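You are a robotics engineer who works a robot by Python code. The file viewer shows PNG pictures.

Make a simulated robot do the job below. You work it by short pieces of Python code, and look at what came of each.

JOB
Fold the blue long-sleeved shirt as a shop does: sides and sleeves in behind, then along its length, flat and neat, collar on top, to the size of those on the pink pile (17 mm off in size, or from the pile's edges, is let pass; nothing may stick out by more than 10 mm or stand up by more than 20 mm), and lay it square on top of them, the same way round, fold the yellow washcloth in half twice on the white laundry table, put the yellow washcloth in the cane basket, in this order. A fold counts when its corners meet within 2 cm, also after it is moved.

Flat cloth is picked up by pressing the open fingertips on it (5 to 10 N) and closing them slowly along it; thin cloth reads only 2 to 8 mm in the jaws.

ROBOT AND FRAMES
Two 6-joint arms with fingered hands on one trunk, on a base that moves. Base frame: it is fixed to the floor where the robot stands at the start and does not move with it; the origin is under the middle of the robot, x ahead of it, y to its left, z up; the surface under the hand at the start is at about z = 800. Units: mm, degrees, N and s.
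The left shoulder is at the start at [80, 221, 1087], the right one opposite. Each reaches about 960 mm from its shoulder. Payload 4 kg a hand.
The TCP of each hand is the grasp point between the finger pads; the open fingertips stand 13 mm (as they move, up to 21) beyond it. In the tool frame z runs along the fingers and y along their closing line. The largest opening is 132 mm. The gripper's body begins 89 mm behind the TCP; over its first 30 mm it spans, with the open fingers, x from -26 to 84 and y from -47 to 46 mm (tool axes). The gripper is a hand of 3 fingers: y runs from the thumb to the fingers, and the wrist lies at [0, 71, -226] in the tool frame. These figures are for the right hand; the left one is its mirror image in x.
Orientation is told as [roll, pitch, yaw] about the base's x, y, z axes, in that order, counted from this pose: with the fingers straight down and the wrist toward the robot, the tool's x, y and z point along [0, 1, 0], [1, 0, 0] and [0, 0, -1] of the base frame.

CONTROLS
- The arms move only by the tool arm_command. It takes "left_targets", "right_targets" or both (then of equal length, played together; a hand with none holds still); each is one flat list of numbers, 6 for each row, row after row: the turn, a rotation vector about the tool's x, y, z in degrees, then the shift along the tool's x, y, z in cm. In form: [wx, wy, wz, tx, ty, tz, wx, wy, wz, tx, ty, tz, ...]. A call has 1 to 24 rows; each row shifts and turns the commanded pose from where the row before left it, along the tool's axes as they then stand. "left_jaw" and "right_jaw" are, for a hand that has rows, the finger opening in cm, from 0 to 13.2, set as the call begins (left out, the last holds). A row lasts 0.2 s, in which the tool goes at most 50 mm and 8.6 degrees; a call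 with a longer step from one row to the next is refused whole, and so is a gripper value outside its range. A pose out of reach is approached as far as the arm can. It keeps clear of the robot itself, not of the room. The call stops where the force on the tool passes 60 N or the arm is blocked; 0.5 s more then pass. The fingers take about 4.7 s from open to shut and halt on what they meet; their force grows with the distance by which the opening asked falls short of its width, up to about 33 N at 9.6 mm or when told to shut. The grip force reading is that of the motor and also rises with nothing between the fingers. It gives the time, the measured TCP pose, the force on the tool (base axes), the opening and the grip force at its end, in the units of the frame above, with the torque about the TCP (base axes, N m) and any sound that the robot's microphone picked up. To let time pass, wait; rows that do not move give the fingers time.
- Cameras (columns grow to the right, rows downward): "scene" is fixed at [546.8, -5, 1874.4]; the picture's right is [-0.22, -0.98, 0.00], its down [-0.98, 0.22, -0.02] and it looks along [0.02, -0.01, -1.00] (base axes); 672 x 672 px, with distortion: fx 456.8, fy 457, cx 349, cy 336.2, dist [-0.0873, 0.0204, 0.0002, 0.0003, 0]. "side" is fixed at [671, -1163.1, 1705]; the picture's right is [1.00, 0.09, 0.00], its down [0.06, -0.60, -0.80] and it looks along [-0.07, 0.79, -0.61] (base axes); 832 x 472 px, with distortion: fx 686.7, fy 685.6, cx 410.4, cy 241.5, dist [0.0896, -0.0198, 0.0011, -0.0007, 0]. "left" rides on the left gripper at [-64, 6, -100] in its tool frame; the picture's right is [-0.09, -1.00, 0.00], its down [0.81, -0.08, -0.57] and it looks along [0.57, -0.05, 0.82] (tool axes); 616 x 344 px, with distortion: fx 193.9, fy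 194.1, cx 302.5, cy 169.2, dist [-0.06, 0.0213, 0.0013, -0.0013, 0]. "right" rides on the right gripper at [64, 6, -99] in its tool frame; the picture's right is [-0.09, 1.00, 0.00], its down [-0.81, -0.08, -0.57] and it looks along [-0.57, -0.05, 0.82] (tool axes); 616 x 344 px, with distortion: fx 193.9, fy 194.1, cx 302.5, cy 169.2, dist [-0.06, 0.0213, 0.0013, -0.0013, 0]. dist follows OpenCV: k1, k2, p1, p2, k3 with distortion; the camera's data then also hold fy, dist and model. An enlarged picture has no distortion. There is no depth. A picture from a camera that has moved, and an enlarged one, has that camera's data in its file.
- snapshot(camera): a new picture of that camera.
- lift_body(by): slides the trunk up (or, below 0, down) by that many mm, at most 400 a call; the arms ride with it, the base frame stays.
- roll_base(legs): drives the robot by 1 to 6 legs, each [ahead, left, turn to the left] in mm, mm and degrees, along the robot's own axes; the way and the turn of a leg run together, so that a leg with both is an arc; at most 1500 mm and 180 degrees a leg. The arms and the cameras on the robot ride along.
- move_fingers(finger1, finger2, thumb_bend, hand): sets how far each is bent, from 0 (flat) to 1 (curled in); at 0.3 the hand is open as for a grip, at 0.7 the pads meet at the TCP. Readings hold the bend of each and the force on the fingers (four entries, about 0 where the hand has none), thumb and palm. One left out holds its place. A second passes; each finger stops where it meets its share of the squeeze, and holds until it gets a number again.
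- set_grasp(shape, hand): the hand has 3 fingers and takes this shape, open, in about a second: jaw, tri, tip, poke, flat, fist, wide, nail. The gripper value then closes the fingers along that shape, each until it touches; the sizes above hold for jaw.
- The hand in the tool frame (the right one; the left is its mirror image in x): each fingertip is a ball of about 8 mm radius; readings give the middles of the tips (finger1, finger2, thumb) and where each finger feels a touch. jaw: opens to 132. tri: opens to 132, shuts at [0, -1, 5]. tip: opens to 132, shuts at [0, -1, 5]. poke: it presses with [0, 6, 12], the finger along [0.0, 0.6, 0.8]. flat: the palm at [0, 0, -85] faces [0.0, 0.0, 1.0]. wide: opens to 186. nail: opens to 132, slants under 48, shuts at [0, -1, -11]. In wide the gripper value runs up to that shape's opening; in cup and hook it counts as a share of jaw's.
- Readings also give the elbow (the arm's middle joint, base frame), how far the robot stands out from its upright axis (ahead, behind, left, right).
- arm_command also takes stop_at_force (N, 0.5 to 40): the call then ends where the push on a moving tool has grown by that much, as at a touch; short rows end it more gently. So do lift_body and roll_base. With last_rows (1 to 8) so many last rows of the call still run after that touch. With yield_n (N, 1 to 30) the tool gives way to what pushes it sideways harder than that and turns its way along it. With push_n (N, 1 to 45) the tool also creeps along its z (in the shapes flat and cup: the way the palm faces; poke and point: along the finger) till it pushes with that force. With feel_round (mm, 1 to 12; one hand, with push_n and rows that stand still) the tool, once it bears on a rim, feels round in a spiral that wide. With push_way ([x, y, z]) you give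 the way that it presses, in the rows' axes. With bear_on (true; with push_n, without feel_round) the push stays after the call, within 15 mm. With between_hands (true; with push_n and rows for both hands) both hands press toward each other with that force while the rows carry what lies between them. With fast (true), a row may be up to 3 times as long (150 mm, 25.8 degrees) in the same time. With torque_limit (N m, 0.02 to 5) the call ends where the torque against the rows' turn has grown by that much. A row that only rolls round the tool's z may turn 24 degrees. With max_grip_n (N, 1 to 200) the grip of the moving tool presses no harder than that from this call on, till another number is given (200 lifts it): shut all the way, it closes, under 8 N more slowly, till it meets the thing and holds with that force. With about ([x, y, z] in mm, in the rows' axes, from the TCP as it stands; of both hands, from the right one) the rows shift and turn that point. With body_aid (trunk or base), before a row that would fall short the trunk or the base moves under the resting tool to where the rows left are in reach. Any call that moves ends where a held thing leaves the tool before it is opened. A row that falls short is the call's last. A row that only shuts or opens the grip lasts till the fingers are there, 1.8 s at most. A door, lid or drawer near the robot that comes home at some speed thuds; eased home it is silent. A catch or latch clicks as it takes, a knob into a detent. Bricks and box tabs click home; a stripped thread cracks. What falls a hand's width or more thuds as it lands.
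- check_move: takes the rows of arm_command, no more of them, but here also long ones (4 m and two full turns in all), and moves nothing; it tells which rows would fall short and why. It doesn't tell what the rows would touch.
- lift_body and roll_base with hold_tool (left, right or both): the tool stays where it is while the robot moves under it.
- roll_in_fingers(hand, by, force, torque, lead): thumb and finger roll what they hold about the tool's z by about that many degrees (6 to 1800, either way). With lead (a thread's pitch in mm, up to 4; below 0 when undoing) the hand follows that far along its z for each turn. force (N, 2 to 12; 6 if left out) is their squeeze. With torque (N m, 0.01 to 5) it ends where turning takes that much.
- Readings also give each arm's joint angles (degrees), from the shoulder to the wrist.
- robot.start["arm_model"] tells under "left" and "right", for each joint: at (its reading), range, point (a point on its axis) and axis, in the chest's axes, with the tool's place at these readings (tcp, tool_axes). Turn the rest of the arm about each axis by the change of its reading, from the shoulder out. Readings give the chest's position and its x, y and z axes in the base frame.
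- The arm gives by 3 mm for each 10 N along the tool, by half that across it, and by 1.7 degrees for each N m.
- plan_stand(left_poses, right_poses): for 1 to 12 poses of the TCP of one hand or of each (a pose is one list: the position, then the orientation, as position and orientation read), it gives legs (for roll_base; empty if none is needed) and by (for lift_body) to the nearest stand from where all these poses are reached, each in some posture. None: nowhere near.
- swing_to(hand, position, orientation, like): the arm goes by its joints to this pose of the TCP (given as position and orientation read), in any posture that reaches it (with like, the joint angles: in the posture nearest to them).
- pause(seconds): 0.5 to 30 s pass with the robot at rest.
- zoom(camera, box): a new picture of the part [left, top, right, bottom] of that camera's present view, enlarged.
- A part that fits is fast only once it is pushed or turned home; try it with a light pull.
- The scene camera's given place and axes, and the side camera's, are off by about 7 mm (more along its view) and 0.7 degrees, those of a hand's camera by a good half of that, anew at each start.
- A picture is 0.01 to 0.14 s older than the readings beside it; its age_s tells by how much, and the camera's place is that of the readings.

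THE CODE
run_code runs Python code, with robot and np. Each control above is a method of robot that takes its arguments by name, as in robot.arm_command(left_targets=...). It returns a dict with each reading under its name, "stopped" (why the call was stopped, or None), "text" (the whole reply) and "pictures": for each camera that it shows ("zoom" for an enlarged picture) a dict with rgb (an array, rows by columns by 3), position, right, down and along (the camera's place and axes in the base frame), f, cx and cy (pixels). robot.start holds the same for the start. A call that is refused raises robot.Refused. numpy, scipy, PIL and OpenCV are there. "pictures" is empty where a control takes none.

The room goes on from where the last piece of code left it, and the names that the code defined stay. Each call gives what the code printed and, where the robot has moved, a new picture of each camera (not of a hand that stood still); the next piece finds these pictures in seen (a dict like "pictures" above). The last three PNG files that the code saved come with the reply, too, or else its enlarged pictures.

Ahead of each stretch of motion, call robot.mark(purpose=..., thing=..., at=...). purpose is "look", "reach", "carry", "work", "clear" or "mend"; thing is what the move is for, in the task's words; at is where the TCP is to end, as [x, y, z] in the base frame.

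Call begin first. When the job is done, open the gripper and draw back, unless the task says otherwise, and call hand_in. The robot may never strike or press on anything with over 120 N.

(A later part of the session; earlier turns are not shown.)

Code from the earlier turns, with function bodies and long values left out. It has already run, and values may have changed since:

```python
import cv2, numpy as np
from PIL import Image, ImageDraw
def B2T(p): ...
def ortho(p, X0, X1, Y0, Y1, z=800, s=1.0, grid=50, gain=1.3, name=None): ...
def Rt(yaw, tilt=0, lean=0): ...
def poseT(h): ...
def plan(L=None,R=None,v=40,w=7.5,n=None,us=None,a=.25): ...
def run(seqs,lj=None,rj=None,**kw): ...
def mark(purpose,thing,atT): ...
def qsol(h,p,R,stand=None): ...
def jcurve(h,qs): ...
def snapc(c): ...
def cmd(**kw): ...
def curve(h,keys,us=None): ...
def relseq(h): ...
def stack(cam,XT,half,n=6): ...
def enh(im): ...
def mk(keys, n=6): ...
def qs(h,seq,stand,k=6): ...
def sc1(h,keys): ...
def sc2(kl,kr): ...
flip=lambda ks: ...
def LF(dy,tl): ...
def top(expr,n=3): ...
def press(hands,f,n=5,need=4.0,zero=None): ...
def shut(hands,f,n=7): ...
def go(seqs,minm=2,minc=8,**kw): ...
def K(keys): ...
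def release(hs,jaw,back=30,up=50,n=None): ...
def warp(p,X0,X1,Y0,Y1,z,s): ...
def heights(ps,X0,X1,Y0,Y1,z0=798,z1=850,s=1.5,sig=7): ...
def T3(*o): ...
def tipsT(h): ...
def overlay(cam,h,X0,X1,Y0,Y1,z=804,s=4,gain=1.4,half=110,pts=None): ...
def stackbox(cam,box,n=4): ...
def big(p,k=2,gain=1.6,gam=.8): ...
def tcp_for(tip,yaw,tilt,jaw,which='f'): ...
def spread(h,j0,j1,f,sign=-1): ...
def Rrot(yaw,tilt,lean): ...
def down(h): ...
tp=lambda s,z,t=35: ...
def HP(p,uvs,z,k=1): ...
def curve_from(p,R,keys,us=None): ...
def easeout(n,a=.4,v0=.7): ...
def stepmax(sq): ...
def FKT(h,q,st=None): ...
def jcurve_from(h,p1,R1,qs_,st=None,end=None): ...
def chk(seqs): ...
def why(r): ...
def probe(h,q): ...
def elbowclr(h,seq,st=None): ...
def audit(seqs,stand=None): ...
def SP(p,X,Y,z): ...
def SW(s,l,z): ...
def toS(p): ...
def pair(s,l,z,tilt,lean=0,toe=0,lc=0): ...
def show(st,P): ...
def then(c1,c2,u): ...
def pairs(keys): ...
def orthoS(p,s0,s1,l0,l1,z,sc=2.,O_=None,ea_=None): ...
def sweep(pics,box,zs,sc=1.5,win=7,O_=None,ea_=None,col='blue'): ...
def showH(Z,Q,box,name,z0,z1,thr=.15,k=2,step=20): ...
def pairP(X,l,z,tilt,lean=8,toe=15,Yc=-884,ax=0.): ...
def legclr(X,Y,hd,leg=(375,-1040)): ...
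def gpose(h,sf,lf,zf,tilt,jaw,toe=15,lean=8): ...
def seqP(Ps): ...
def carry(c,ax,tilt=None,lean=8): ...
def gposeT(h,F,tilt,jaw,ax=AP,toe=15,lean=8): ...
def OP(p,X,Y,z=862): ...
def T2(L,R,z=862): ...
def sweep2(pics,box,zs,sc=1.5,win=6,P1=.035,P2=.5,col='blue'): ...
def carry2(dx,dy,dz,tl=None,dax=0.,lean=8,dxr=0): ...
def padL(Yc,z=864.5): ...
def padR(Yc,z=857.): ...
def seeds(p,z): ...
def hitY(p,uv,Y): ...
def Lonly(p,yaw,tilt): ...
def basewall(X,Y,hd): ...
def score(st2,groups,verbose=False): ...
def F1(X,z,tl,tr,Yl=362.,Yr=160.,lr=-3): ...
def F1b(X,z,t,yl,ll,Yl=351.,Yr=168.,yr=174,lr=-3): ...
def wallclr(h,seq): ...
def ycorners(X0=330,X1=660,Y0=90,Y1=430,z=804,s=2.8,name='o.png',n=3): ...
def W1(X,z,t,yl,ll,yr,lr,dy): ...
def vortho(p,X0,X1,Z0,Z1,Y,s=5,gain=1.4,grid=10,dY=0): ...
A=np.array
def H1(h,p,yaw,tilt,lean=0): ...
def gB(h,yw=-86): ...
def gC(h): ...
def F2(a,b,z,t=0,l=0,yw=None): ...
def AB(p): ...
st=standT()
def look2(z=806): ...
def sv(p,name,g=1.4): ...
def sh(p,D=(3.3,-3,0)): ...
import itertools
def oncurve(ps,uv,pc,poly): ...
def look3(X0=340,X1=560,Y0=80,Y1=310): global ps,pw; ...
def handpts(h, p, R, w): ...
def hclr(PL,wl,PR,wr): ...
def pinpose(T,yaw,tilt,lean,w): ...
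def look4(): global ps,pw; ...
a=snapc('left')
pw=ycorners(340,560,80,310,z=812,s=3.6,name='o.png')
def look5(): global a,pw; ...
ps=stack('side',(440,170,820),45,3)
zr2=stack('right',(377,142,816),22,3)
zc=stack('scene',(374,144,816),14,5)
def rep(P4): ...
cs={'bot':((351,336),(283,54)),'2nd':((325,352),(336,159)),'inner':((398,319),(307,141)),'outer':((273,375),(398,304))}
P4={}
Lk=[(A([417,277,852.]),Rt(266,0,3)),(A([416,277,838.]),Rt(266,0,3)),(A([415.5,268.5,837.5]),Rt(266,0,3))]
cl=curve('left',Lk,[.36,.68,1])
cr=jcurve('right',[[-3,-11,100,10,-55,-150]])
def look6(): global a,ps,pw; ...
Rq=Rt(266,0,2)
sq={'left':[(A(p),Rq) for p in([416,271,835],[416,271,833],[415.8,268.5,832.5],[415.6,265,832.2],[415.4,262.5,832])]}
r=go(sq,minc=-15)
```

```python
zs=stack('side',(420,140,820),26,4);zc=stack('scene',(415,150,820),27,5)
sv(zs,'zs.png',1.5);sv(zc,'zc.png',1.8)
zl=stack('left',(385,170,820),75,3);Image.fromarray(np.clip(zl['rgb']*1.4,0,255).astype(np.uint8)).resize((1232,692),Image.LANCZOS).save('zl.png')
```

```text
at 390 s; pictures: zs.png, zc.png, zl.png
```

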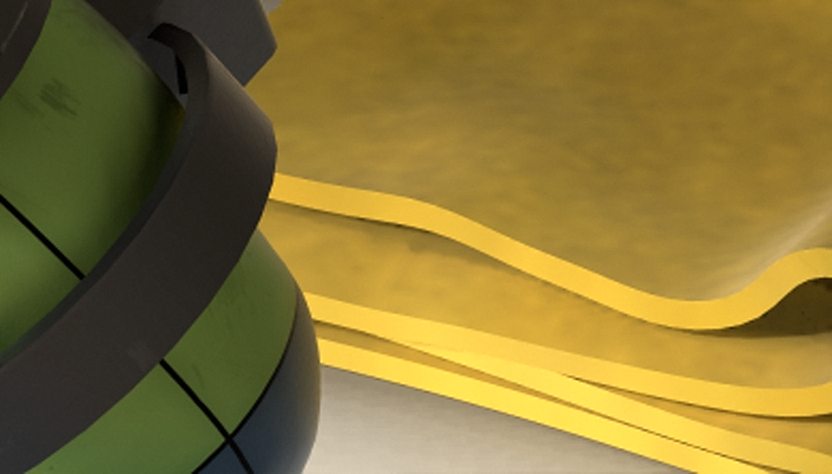

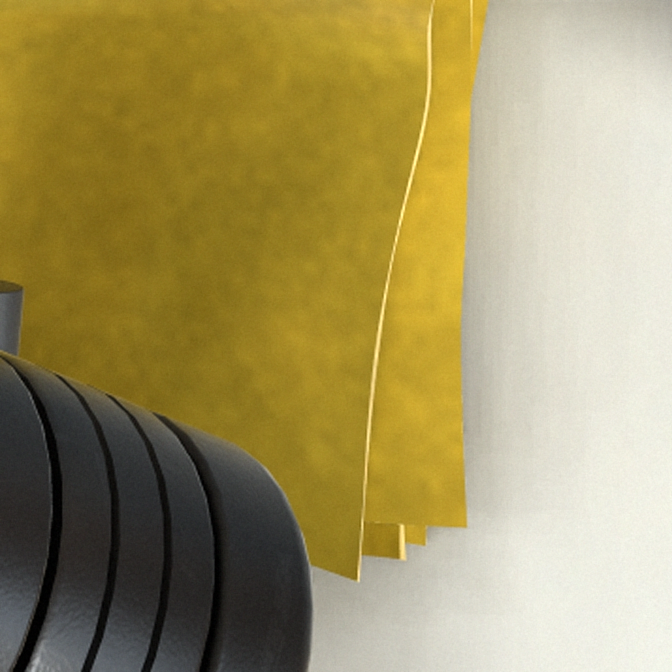

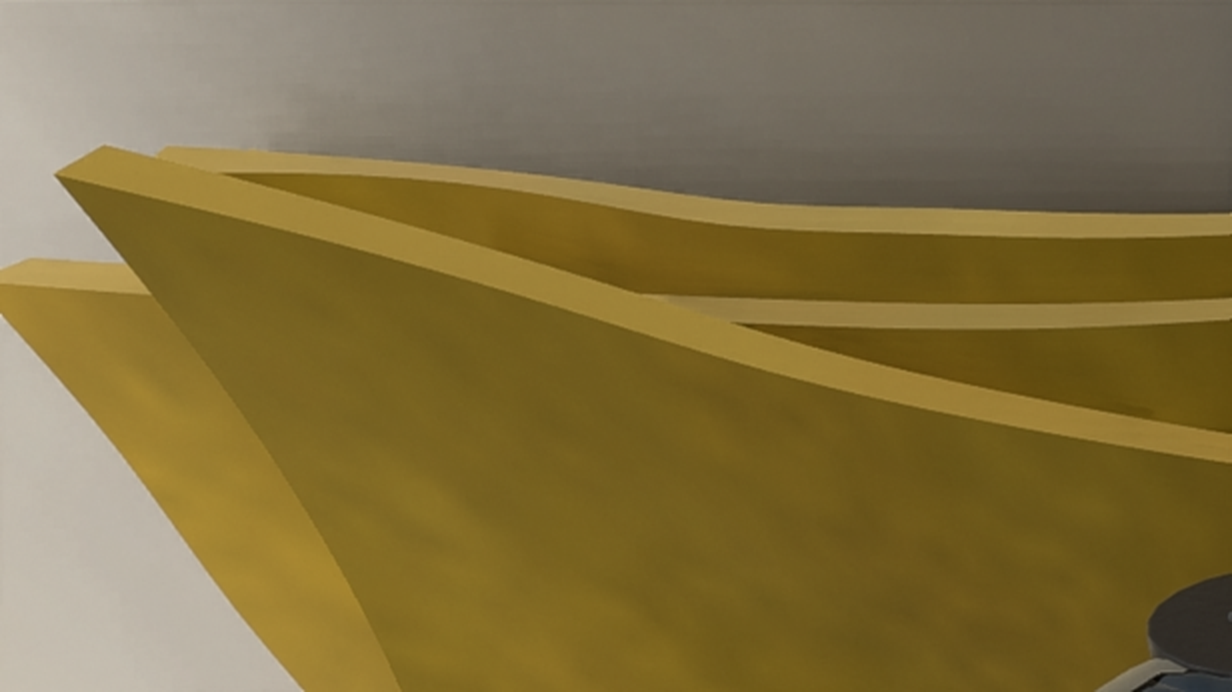

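```python
outer=[(358,580),(365,480),(372,400),(382,310),(400,225),(415,170),(428,105),(432,20)]
inner=[(466,526),(462,420),(463,300),(467,200),(471,100),(471,20)]
for uv in[(280,174),(340,184),(410,196),(470,222),(540,252),(620,282),(700,298)]: print('outer top',*oncurve(zs,uv,zc,outer))
for uv in[(310,293),(400,313),(500,337),(600,358),(700,380)]: print('inner top',*oncurve(zs,uv,zc,inner))
for uv in[(325,363),(450,397),(600,443)]: print('bottom under',HP(zs,[uv],800.5)+[3.3,-3,0])
print(T3((sh(zc),(358,580)),(zl,(28,87))))
```

```text
outer top [402.  141.4 823.2] 0.3
outer top [411.4 140.6 824.3] 1.2
outer top [422.4 139.5 825.6] 1.1
outer top [432.1 137.8 824.7] 0.6
outer top [443.4 135.5 823.9] 0.4
outer top [456.4 132.7 823.9] 0.4
outer top [468.7 131.5 825.1] 0.7
inner top [413.4 124.4 817.2] 1.6
inner top [426.8 124.5 817. ] 1.6
inner top [441.8 124.2 816.8] 0.3
inner top [456.6 124.1 817. ] 1.0
inner top [471.4 124.  817. ] 0.5
bottom under [[412.3 130.6 800.5]]
bottom under [[431.7 129.1 800.5]]
bottom under [[455.3 126.2 800.5]]
(array([373.8, 142.8, 823.8]), np.float64(0.1))
at 390 s; pictures: none, as the robot has not moved
```

```python
def fpose(F,yaw,tilt,lean,w):
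    R=Rt(yaw,tilt,lean);return (np.array(F,float)-R@np.array([0,8+w/2,5.]),R)
WD=26
for tilt,lean in((-11,0),(-11,4),(-11,7)):
    Pd=fpose([406,129,817],274,tilt,lean,WD);b,rb=handpts('left',*Pd,WD)
    print(Pd[0].round(1),'thumb',b[0].round(1),b[4].round(1),b[8].round(1));show(st,{'left':Pd,'right':poseT('right')});print(hclr(Pd,WD,poseT('right'),90))
    print(qsol('left',Pd[0]+[0,10,22],Rt(274,tilt+5,lean+3),st).round())
```

```text
[404.6 148.6 825.9] thumb [403.1 170.9 826.2] [418.  129.8 817. ] [394.  128.2 817. ]
[[-41, 7, 69, -37, -113, -48], [-3, -11, 100, 10, -55, -150]] m2 clr49 elb [215, 157]
(np.float64(43.8), (15, 11))
[ -39.    1.   82.  -37. -112.  -51.]
[404.3 148.6 825.9] thumb [403.  170.9 826.2] [418.  129.7 817.8] [394.  128.3 816.2]
[[-42, 5, 71, -38, -112, -45], [-3, -11, 100, 10, -55, -150]] m3 clr53 elb [206, 157]
(np.float64(45.7), (15, 11))
[ -40.   -1.   84.  -38. -111.  -48.]
[404.  148.6 825.9] thumb [402.9 170.9 826.2] [417.9 129.6 818.4] [394.1 128.4 815.6]
[[-43, 4, 73, -39, -111, -43], [-3, -11, 100, 10, -55, -150]] m4 clr57 elb [201, 157]
(np.float64(48.2), (15, 11))
[ -42.   -2.   85.  -39. -110.  -45.]
at 390 s; pictures: none, as the robot has not moved
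```

```python
Pd=fpose([406,129,817],274,-10,5,WD)
Lk=[(A([415,257,846.]),Rt(267,-1,3)),(A([408,200,852.]),Rt(271,-5,6)),(Pd[0]+[0,3,17],Rt(274,-9,6)),(Pd[0]+[0,0,7],Pd[1])]
sq=plan(L=Lk,v=22,w=5)
qs('left',sq['left'],st,2);chk({'left':sq['left']+[Pd]})
mark('mend','yellow washcloth',Pd[0])
r=go({'left':sq['left'][:2]},minm=0);why(r)
r=go({'left':sq['left'][2:]},lj=WD,minm=0);why(r);print(tipsT('left').round(1))
a=snapc('left');Image.fromarray(np.clip(a['rgb']*1.3,0,255).astype(np.uint8)).resize((1078,602),Image.LANCZOS).save('h.png')
ortho(a,350,470,90,210,z=817,s=6,grid=10,gain=1.4,name='o.png');
```

```text
[-20, -8, 91, -39, -94, -71]    [-25, -8, 93, -40, -98, -66]    [-33, -6, 90, -40, -105, -58]    [-40, -1, 83, -39, -111, -50]    [-42, 3, 76, -38, -112, -46]
every row is in reach
left fingertips at the last pose, as now bent (base frame): [[412.0, 27.0, 814.0], [435.0, 23.0, 816.0], [432.0, 81.0, 826.0]]
rows 2 left m19(wrist@1) clr 197
   elbow-column {'left': 172}
left t 391.2 [414.5 256.6 845.4] rpy [  2.9   1.1 -92.9] F [0.8 0.6 1.4] w 39.4 g 0.0 q [-22.  -9.  93. -40. -96. -70.]
right t 391.2 [463.2 -38.4 886.7] rpy [-25.9 -12.8 161.2] F [ 0.8 -0.2  0.1] w 90.6 g 0.1 q [  -3.  -11.  100.   10.  -55. -150.]
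!! stops so far: 1
rows 8 left m3(wrist@6) clr 58
   elbow-column {'left': 174}
left t 393.3 [404.3 148.5 832.6] rpy [  5.1  10.1 -86. ] F [1.  0.2 1.7] w 25.3 g 0.0 q [ -42.    4.   75.  -38. -112.  -46.]
right t 393.3 [463.3 -38.8 886.6] rpy [-25.9 -12.8 161.2] F [ 0.9 -0.1  0.2] w 90.6 g 0.1 q [  -3.  -11.  101.   10.  -55. -150.]
!! stops so far: 1
[[394.1 127.8 821.7]
 [418.6 129.8 824.2]
 [403.6 171.  832. ]]
at 393 s; pictures: scene, left, side, h.png, o.png
```

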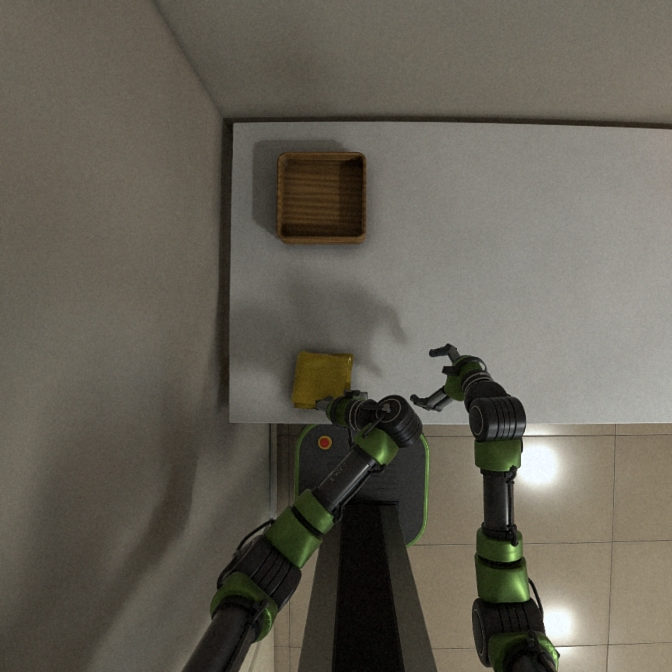

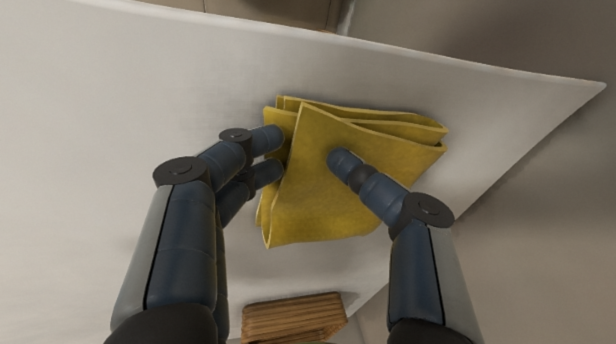

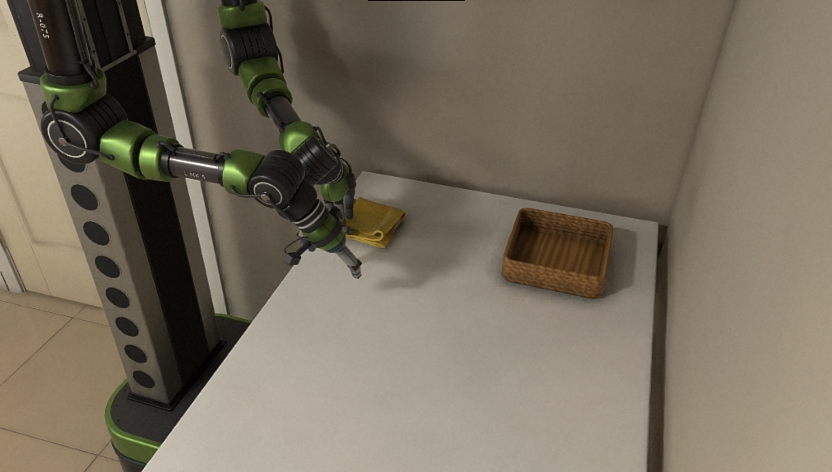

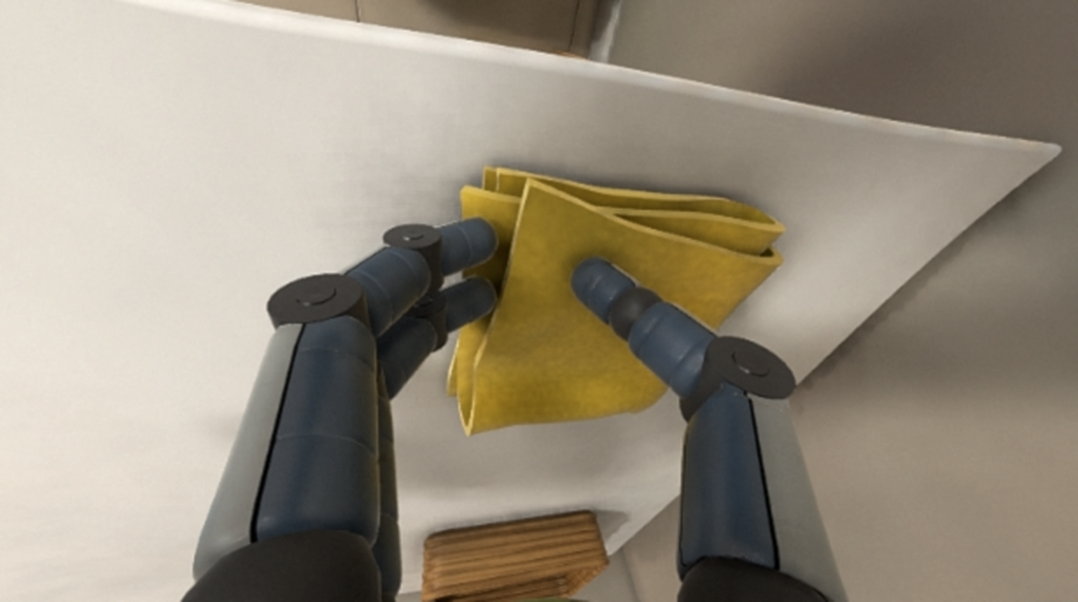

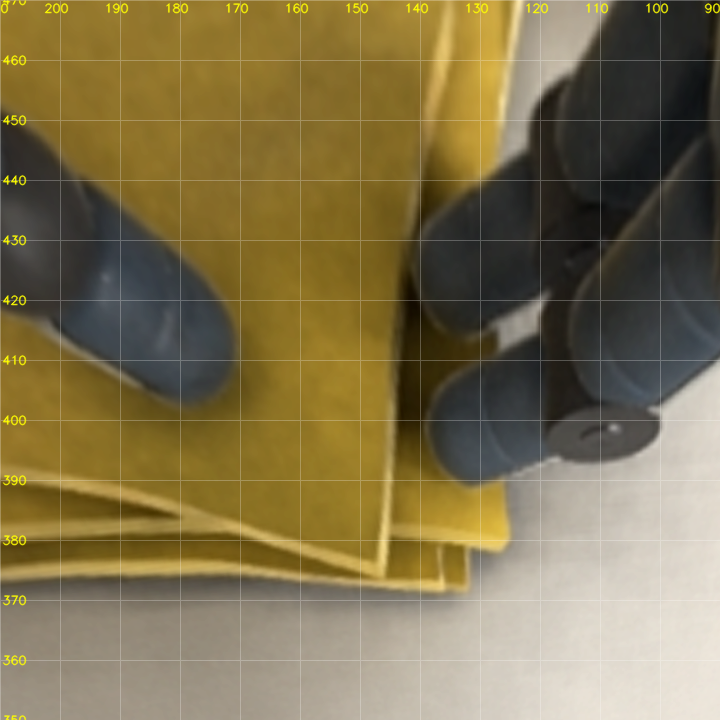

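```python
p,R=poseT('left');R=Pd[1]
sq={'left':[(p+d,R) for d in([0,-1,-2.5],[0,-1,-4.5],[0,-1,-6],[0,-1,-7.5],[0,-1,-9])]}
r=run(sq,stop_at_force=3);why(r);print(tipsT('left').round(1))
a=snapc('left');i1=ortho(a,350,470,100,210,z=817,s=5,grid=10,gain=1.4)
r=cmd(left_targets=[0,0,0,0,.2,0, 0,0,0,0,.25,0, 0,0,0,0,.1,0],left_jaw=1.35);why(r);print(tipsT('left').round(1))
a=snapc('left');i2=ortho(a,350,470,100,210,z=817,s=5,grid=10,gain=1.4)
Image.fromarray(np.hstack([i1,i2])).save('o.png')
Image.fromarray(np.clip(a['rgb']*1.3,0,255).astype(np.uint8)).resize((1078,602),Image.LANCZOS).save('h.png')
```

```text
STOPPED stopped in row 5 (left hand): the force on the tool changed by as much as was asked; the commanded pose now lies on the row's line, as far along as the tool got
left t 395.5 [404.5 147.2 824.9] rpy [  5.1  10.1 -86. ] F [1.4 0.2 3.7] w 26.2 g 0.0 q [ -43.    4.   73.  -38. -111.  -44.]
right t 395.5 [463.4 -39.1 886.9] rpy [-25.9 -12.8 161.2] F [ 0.8 -0.   0.3] w 90.6 g 0.2 q [  -3.  -11.  101.   10.  -55. -150.]
!! stops so far: 1
!! stopped in row 5 (left hand): the force on the tool changed by as much as was asked; the commanded pose now lies on the row's line, as far along as the tool got
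[[394.6 126.7 815. ]
 [417.7 128.4 816.7]
 [403.8 169.6 824.3]]
left t 396.7 [404.9 142.2 824.4] rpy [  5.   10.1 -86. ] F [0.9 0.7 3.7] w 12.8 g 3.0 q [ -43.    5.   72.  -38. -111.  -44.]
right t 396.7 [463.2 -39.2 886.9] rpy [-25.9 -12.8 161.2] F [0.8 0.1 0.2] w 90.6 g 0.1 q [  -3.  -11.  101.   10.  -55. -150.]
!! stops so far: 1
[[393.7 129.5 817.5]
 [418.1 132.6 820. ]
 [404.7 155.4 823.4]]
at 397 s; pictures: scene, left, side, o.png, h.png
```

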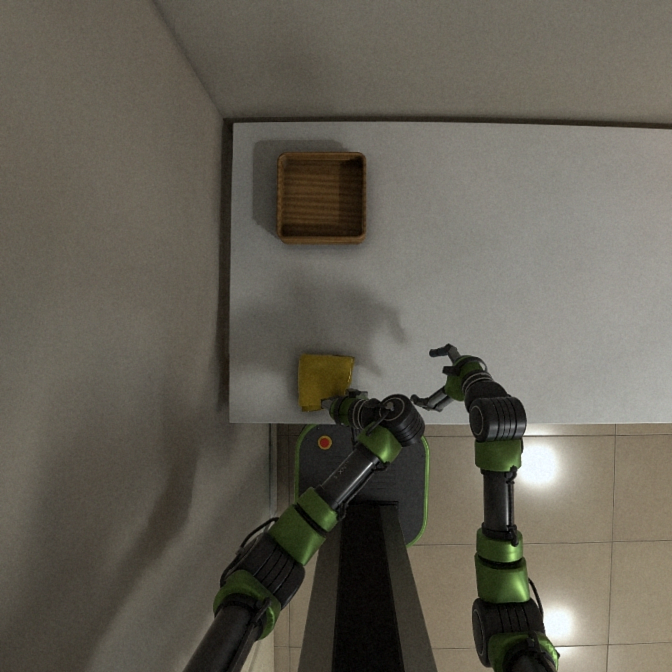

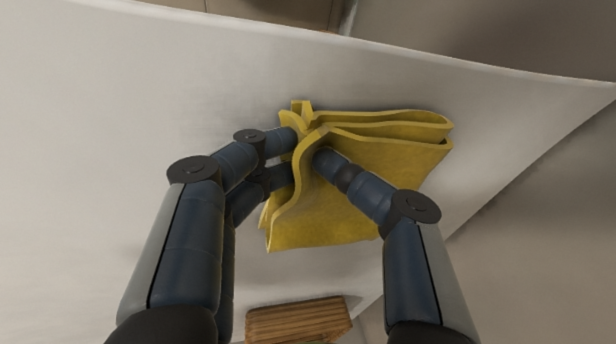

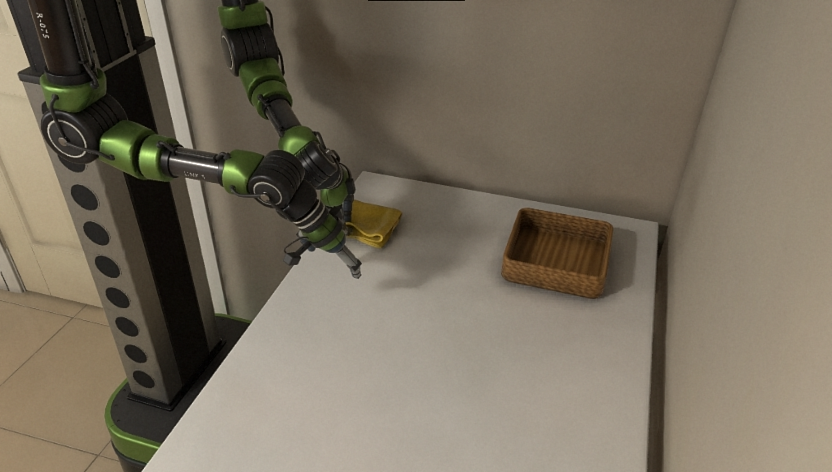

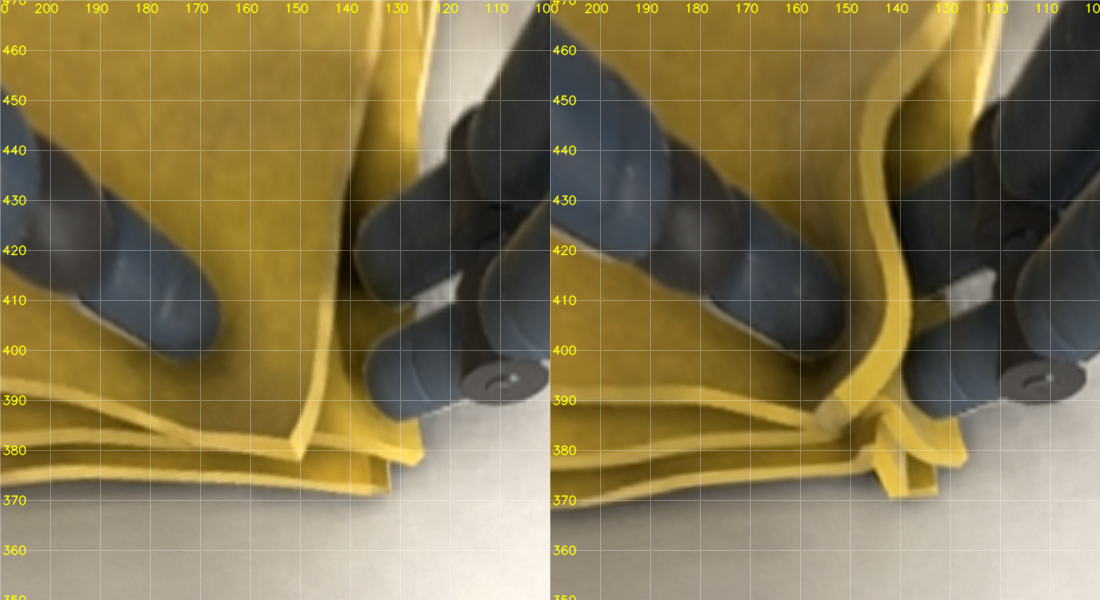

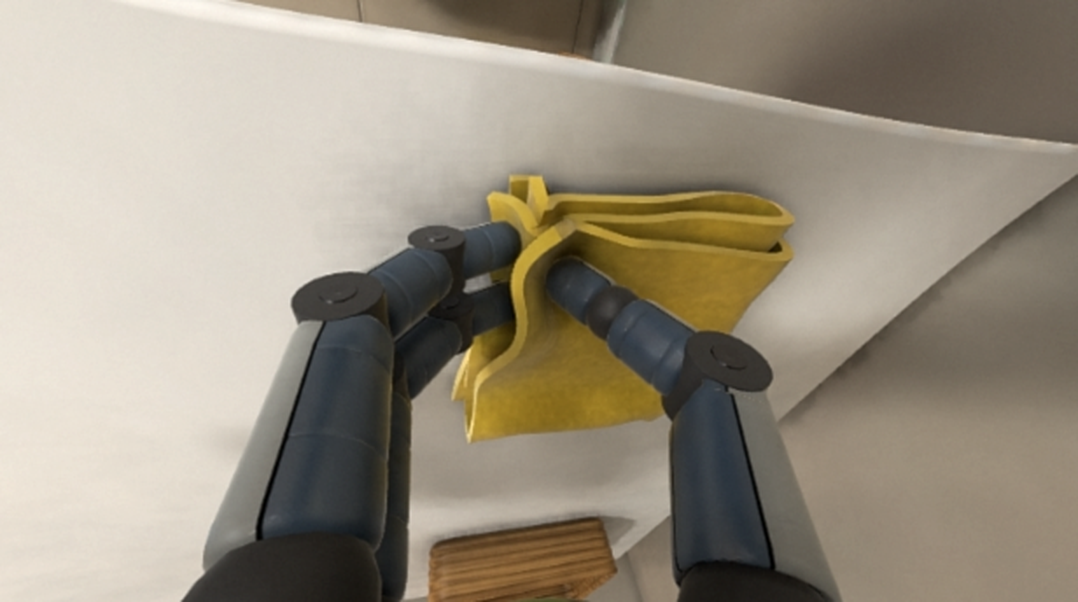

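```python
Th=tipsT('left')[2].copy();print(Th)
sq={'left':[pinpose(Th,274,t,l,w) for t,l,w in((-8,5,16),(-3,4,20),(3,3,20),(8,2,20),(10,2,20))]}
print([p.round(1) for p,R in sq['left']])
r=go(sq,lj=20,minm=0);why(r);print(tipsT('left').round(1))
def look7():
    global a,zl
    a=snapc('left');zl=stack('left',(395,148,820),75,2)
    Image.fromarray(np.clip(zl['rgb']*1.4,0,255).astype(np.uint8)).resize((1232,692),Image.LANCZOS).save('zl.png')
    ortho(a,350,520,90,270,z=817,s=4,grid=10,gain=1.4,name='o.png')
look7()
```

```text
[404.7 155.4 823.4]
[array([405.6, 138. , 825. ]), array([405.7, 136.3, 826.4]), array([405.8, 136.7, 828.4]), array([405.8, 137.2, 830. ]), array([405.8, 137.4, 830.7])]
rows 5 left m5(wrist@0) clr 55
   elbow-column {'left': 188}
left t 398.3 [405.4 137.6 830.7] rpy [  1.7 -10.3 -86. ] F [1.7 1.2 3. ] w 20.8 g 0.2 q [ -33.   -3.   87.  -24. -101.  -52.]
right t 398.3 [463.3 -39.  886.9] rpy [-25.9 -12.8 161.2] F [ 0.8 -0.3  0.1] w 90.6 g 0.0 q [  -3.  -11.  101.   10.  -55. -150.]
!! stops so far: 1
[[395.  118.6 828.4]
 [419.4 119.3 828.8]
 [404.3 156.1 823.5]]
at 398 s; pictures: scene, left, side, zl.png, o.png
```

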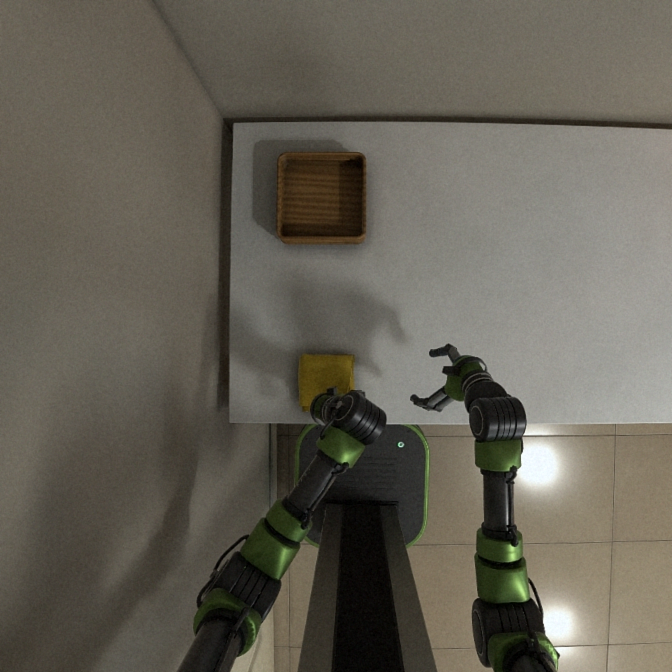

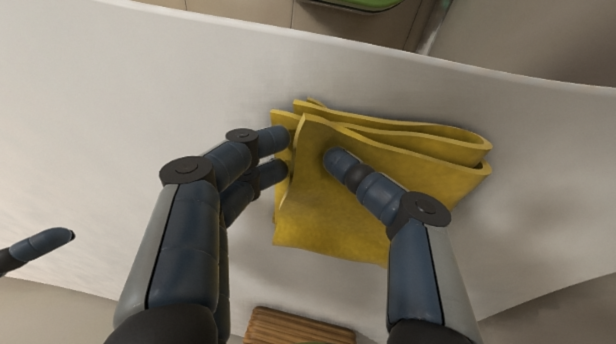

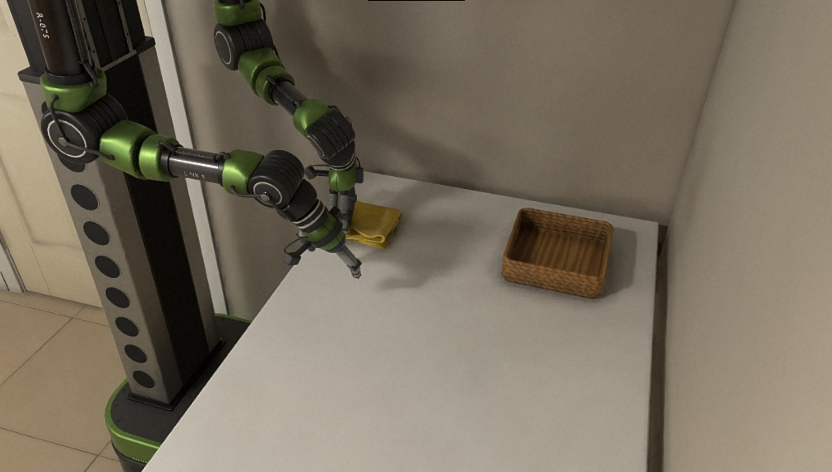

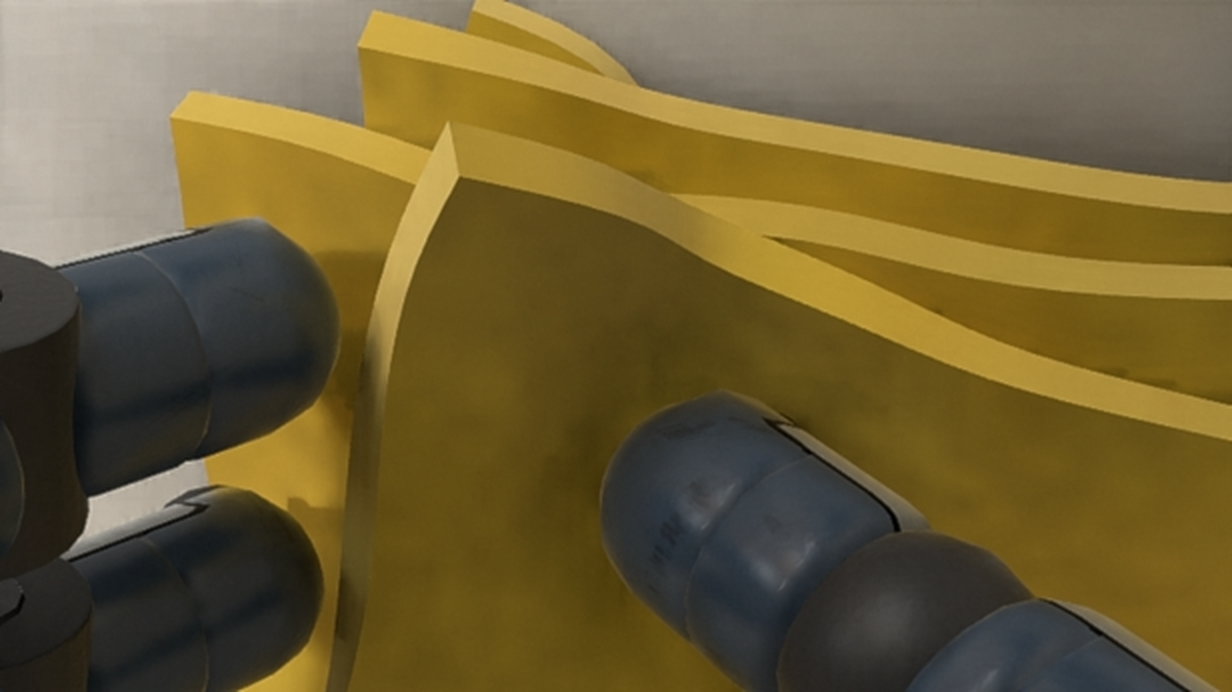

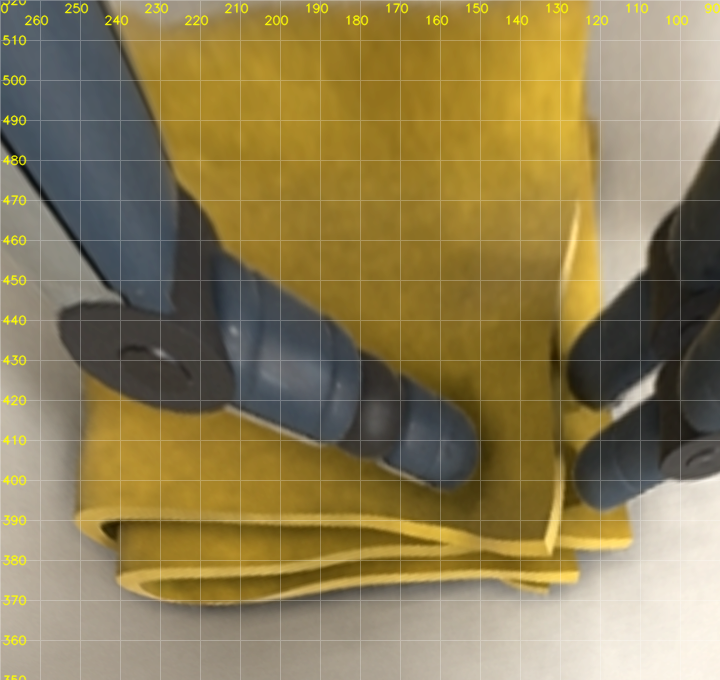

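```python
zr=stack('right',(402,128,822),22,3);Image.fromarray(np.clip(zr['rgb']*1.6,0,255).astype(np.uint8)).resize((1232,692),Image.LANCZOS).save('zr.png')
zs=stack('side',(410,130,822),20,3);sv(zs,'zs.png',1.5)
print(B2T(zl['position']).round(1))
for z in(820,825,830,835): print(z,HP(zl,[(455/2,150/2),(375/2,380/2),(350/2,600/2)],z).tolist())
```

```text
[339.5 145.3 927.1]
820 [[381.9, 133.9, 820.0], [401.8, 130.9, 820.0], [423.9, 131.8, 820.0]]
825 [[379.9, 134.5, 825.0], [398.9, 131.5, 825.0], [420.0, 132.4, 825.0]]
830 [[377.9, 135.0, 830.0], [396.0, 132.2, 830.0], [416.0, 133.0, 830.0]]
835 [[376.0, 135.5, 835.0], [393.1, 132.9, 835.0], [412.1, 133.7, 835.0]]
at 398 s; pictures: zr.png, zs.png
```

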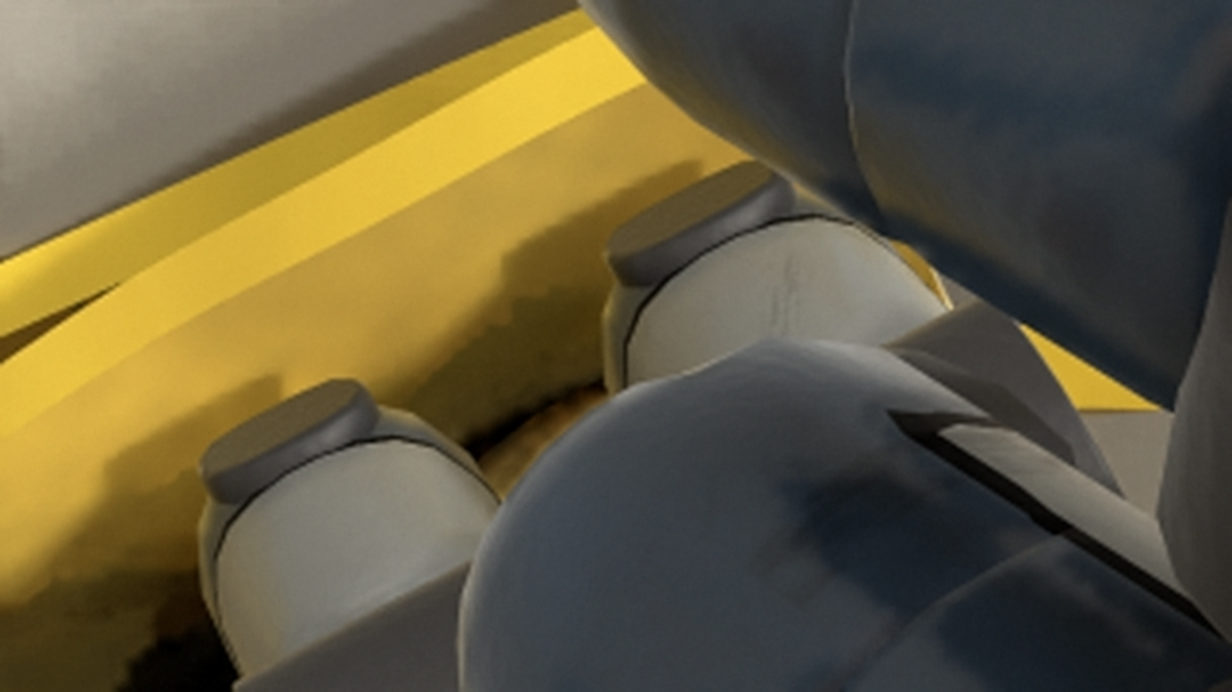

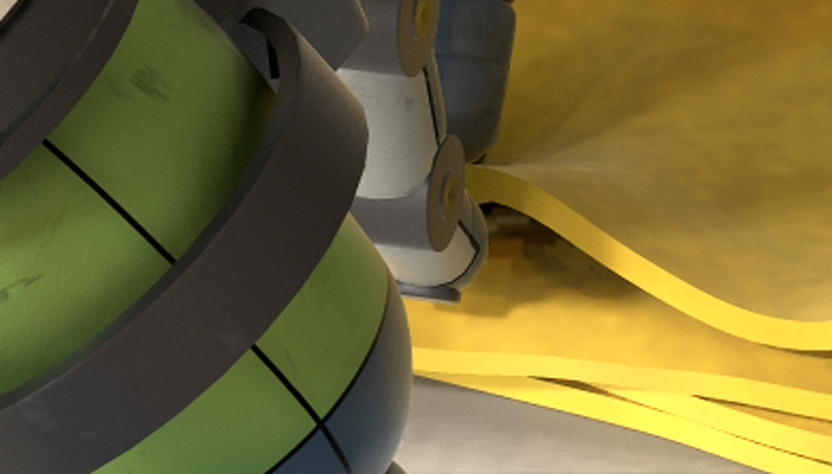

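```python
sq={'left':[pinpose(Th,274,t,2,w) for t,w in((7,20),(5.5,20))]}
r=go(sq,minm=0);why(r)
sq={'left':[pinpose(Th,274,6.5,2,w) for w in(16,10.5,5,1,1,1)]}
r=go(sq,lj=0,minm=0,max_grip_n=8);why(r);print(tipsT('left').round(1))
look7()
```

```text
rows 2 left m11(wrist@1) clr 104
   elbow-column {'left': 191}
left t 399.1 [405.9 137.  828.7] rpy [  2.1  -5.4 -86. ] F [1.3 0.7 3. ] w 19.8 g 0.0 q [ -36.   -1.   84.  -28. -104.  -50.]
right t 399.1 [463.4 -39.3 886.8] rpy [-25.9 -12.8 161.2] F [0.7 0.1 0.2] w 90.6 g 0.1 q [  -3.  -11.  101.   10.  -55. -150.]
!! stops so far: 1
rows 6 left m12(wrist@0) clr 111
   elbow-column {'left': 189}
left t 400.7 [405.1 146.6 829.1] rpy [  1.9  -6.3 -86. ] F [1.2 0.3 4.6] w 0.0 g 8.0 q [ -34.   -2.   85.  -27. -103.  -52.]
right t 400.7 [463.3 -39.  886.9] rpy [-25.9 -12.8 161.2] F [ 0.8 -0.   0. ] w 90.6 g 0.0 q [  -3.  -11.  101.   10.  -55. -150.]
!! stops so far: 1
[[393.9 137.  823.1]
 [417.5 139.9 824.2]
 [404.1 154.6 823.3]]
at 401 s; pictures: scene, left, side, zl.png, o.png
```

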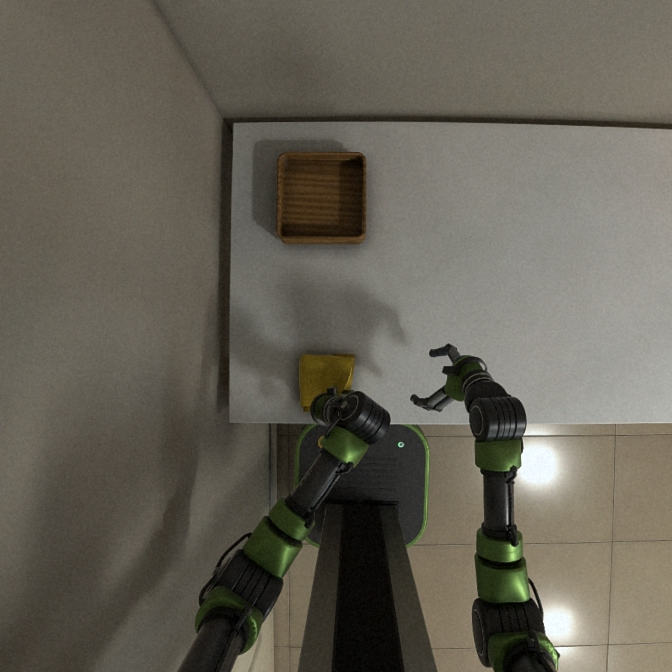

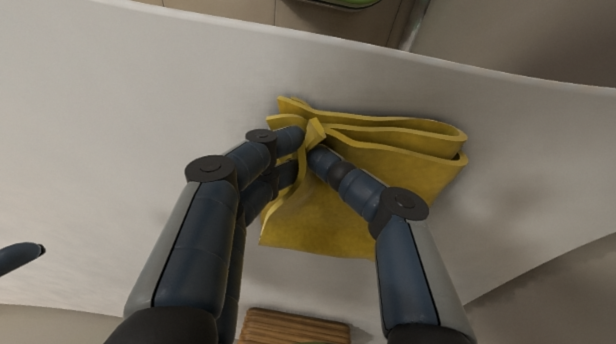

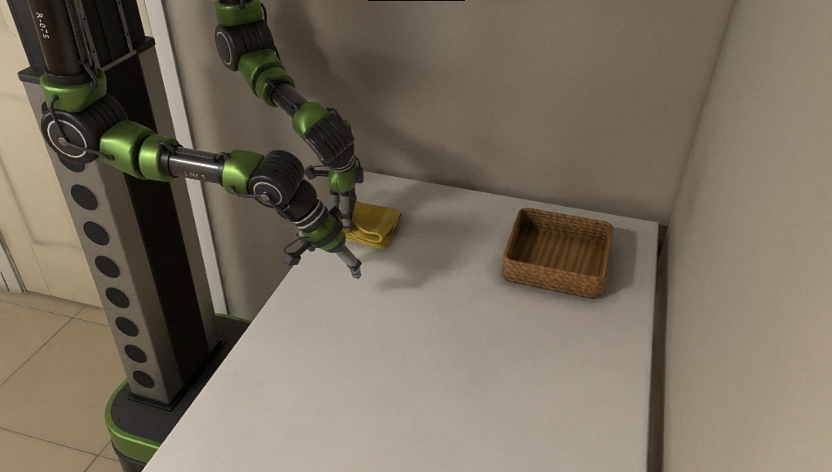

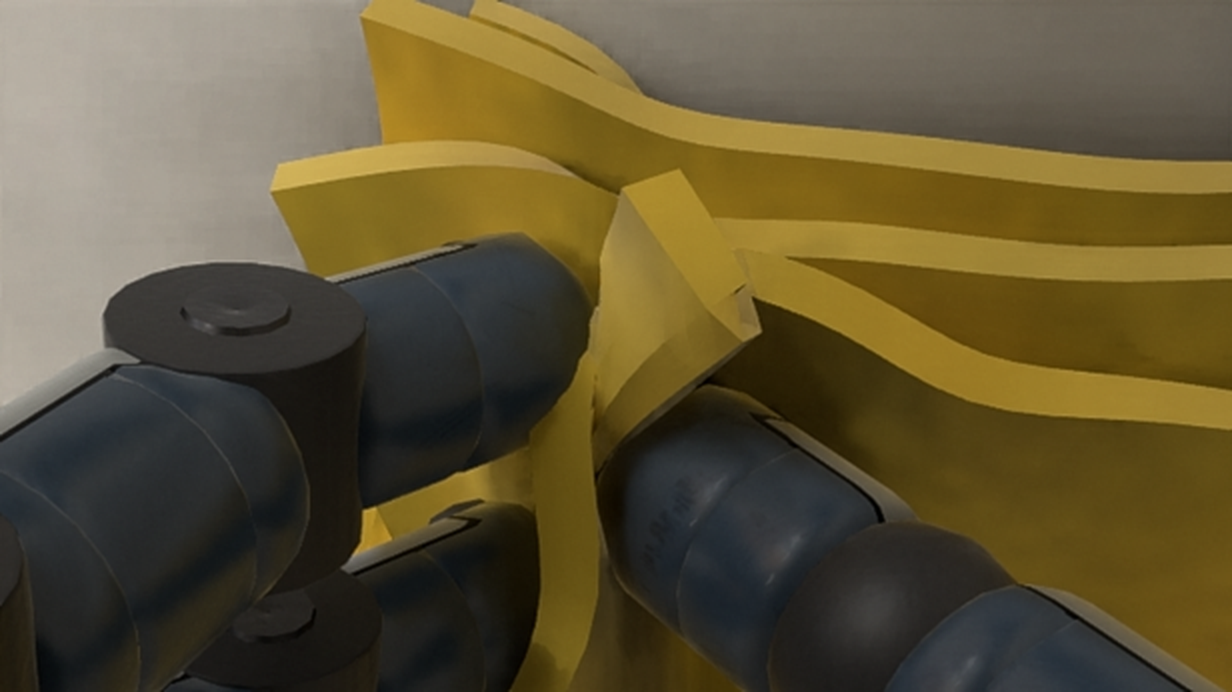

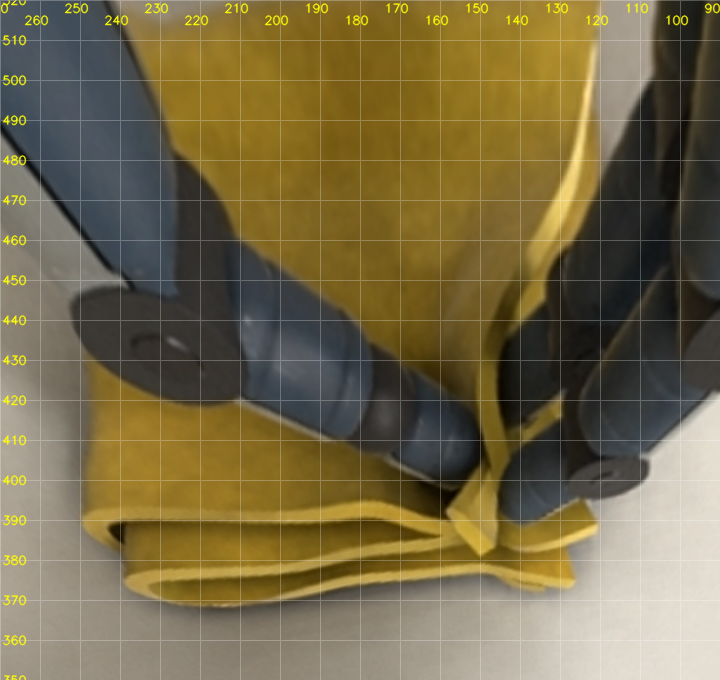

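```python
p,R=poseT('left');R=Rt(274,6.5,2)
sq={'left':[(p+d,R) for d in([0,0,3.5],[0,-.5,7],[.7,-3,9],[1.5,-6,9],[2,-8,9])]}
r=go(sq,minm=0);why(r);print(tipsT('left').round(1))
look7()
```

```text
rows 5 left m11(wrist@4) clr 111
   elbow-column {'left': 189}
left t 402.1 [407.5 138.4 837. ] rpy [  2.   -6.3 -86. ] F [1.2 0.3 1.1] w 0.0 g 8.2 q [ -35.   -2.   86.  -27. -104.  -52.]
right t 402.1 [463.4 -39.  886.9] rpy [-25.9 -12.8 161.2] F [0.6 0.  0.2] w 90.6 g 0.0 q [  -3.  -11.  101.   10.  -55. -150.]
!! stops so far: 1
[[396.2 128.8 831. ]
 [419.9 131.8 832.1]
 [406.5 146.5 831.2]]
at 402 s; pictures: scene, left, side, zl.png, o.png
```

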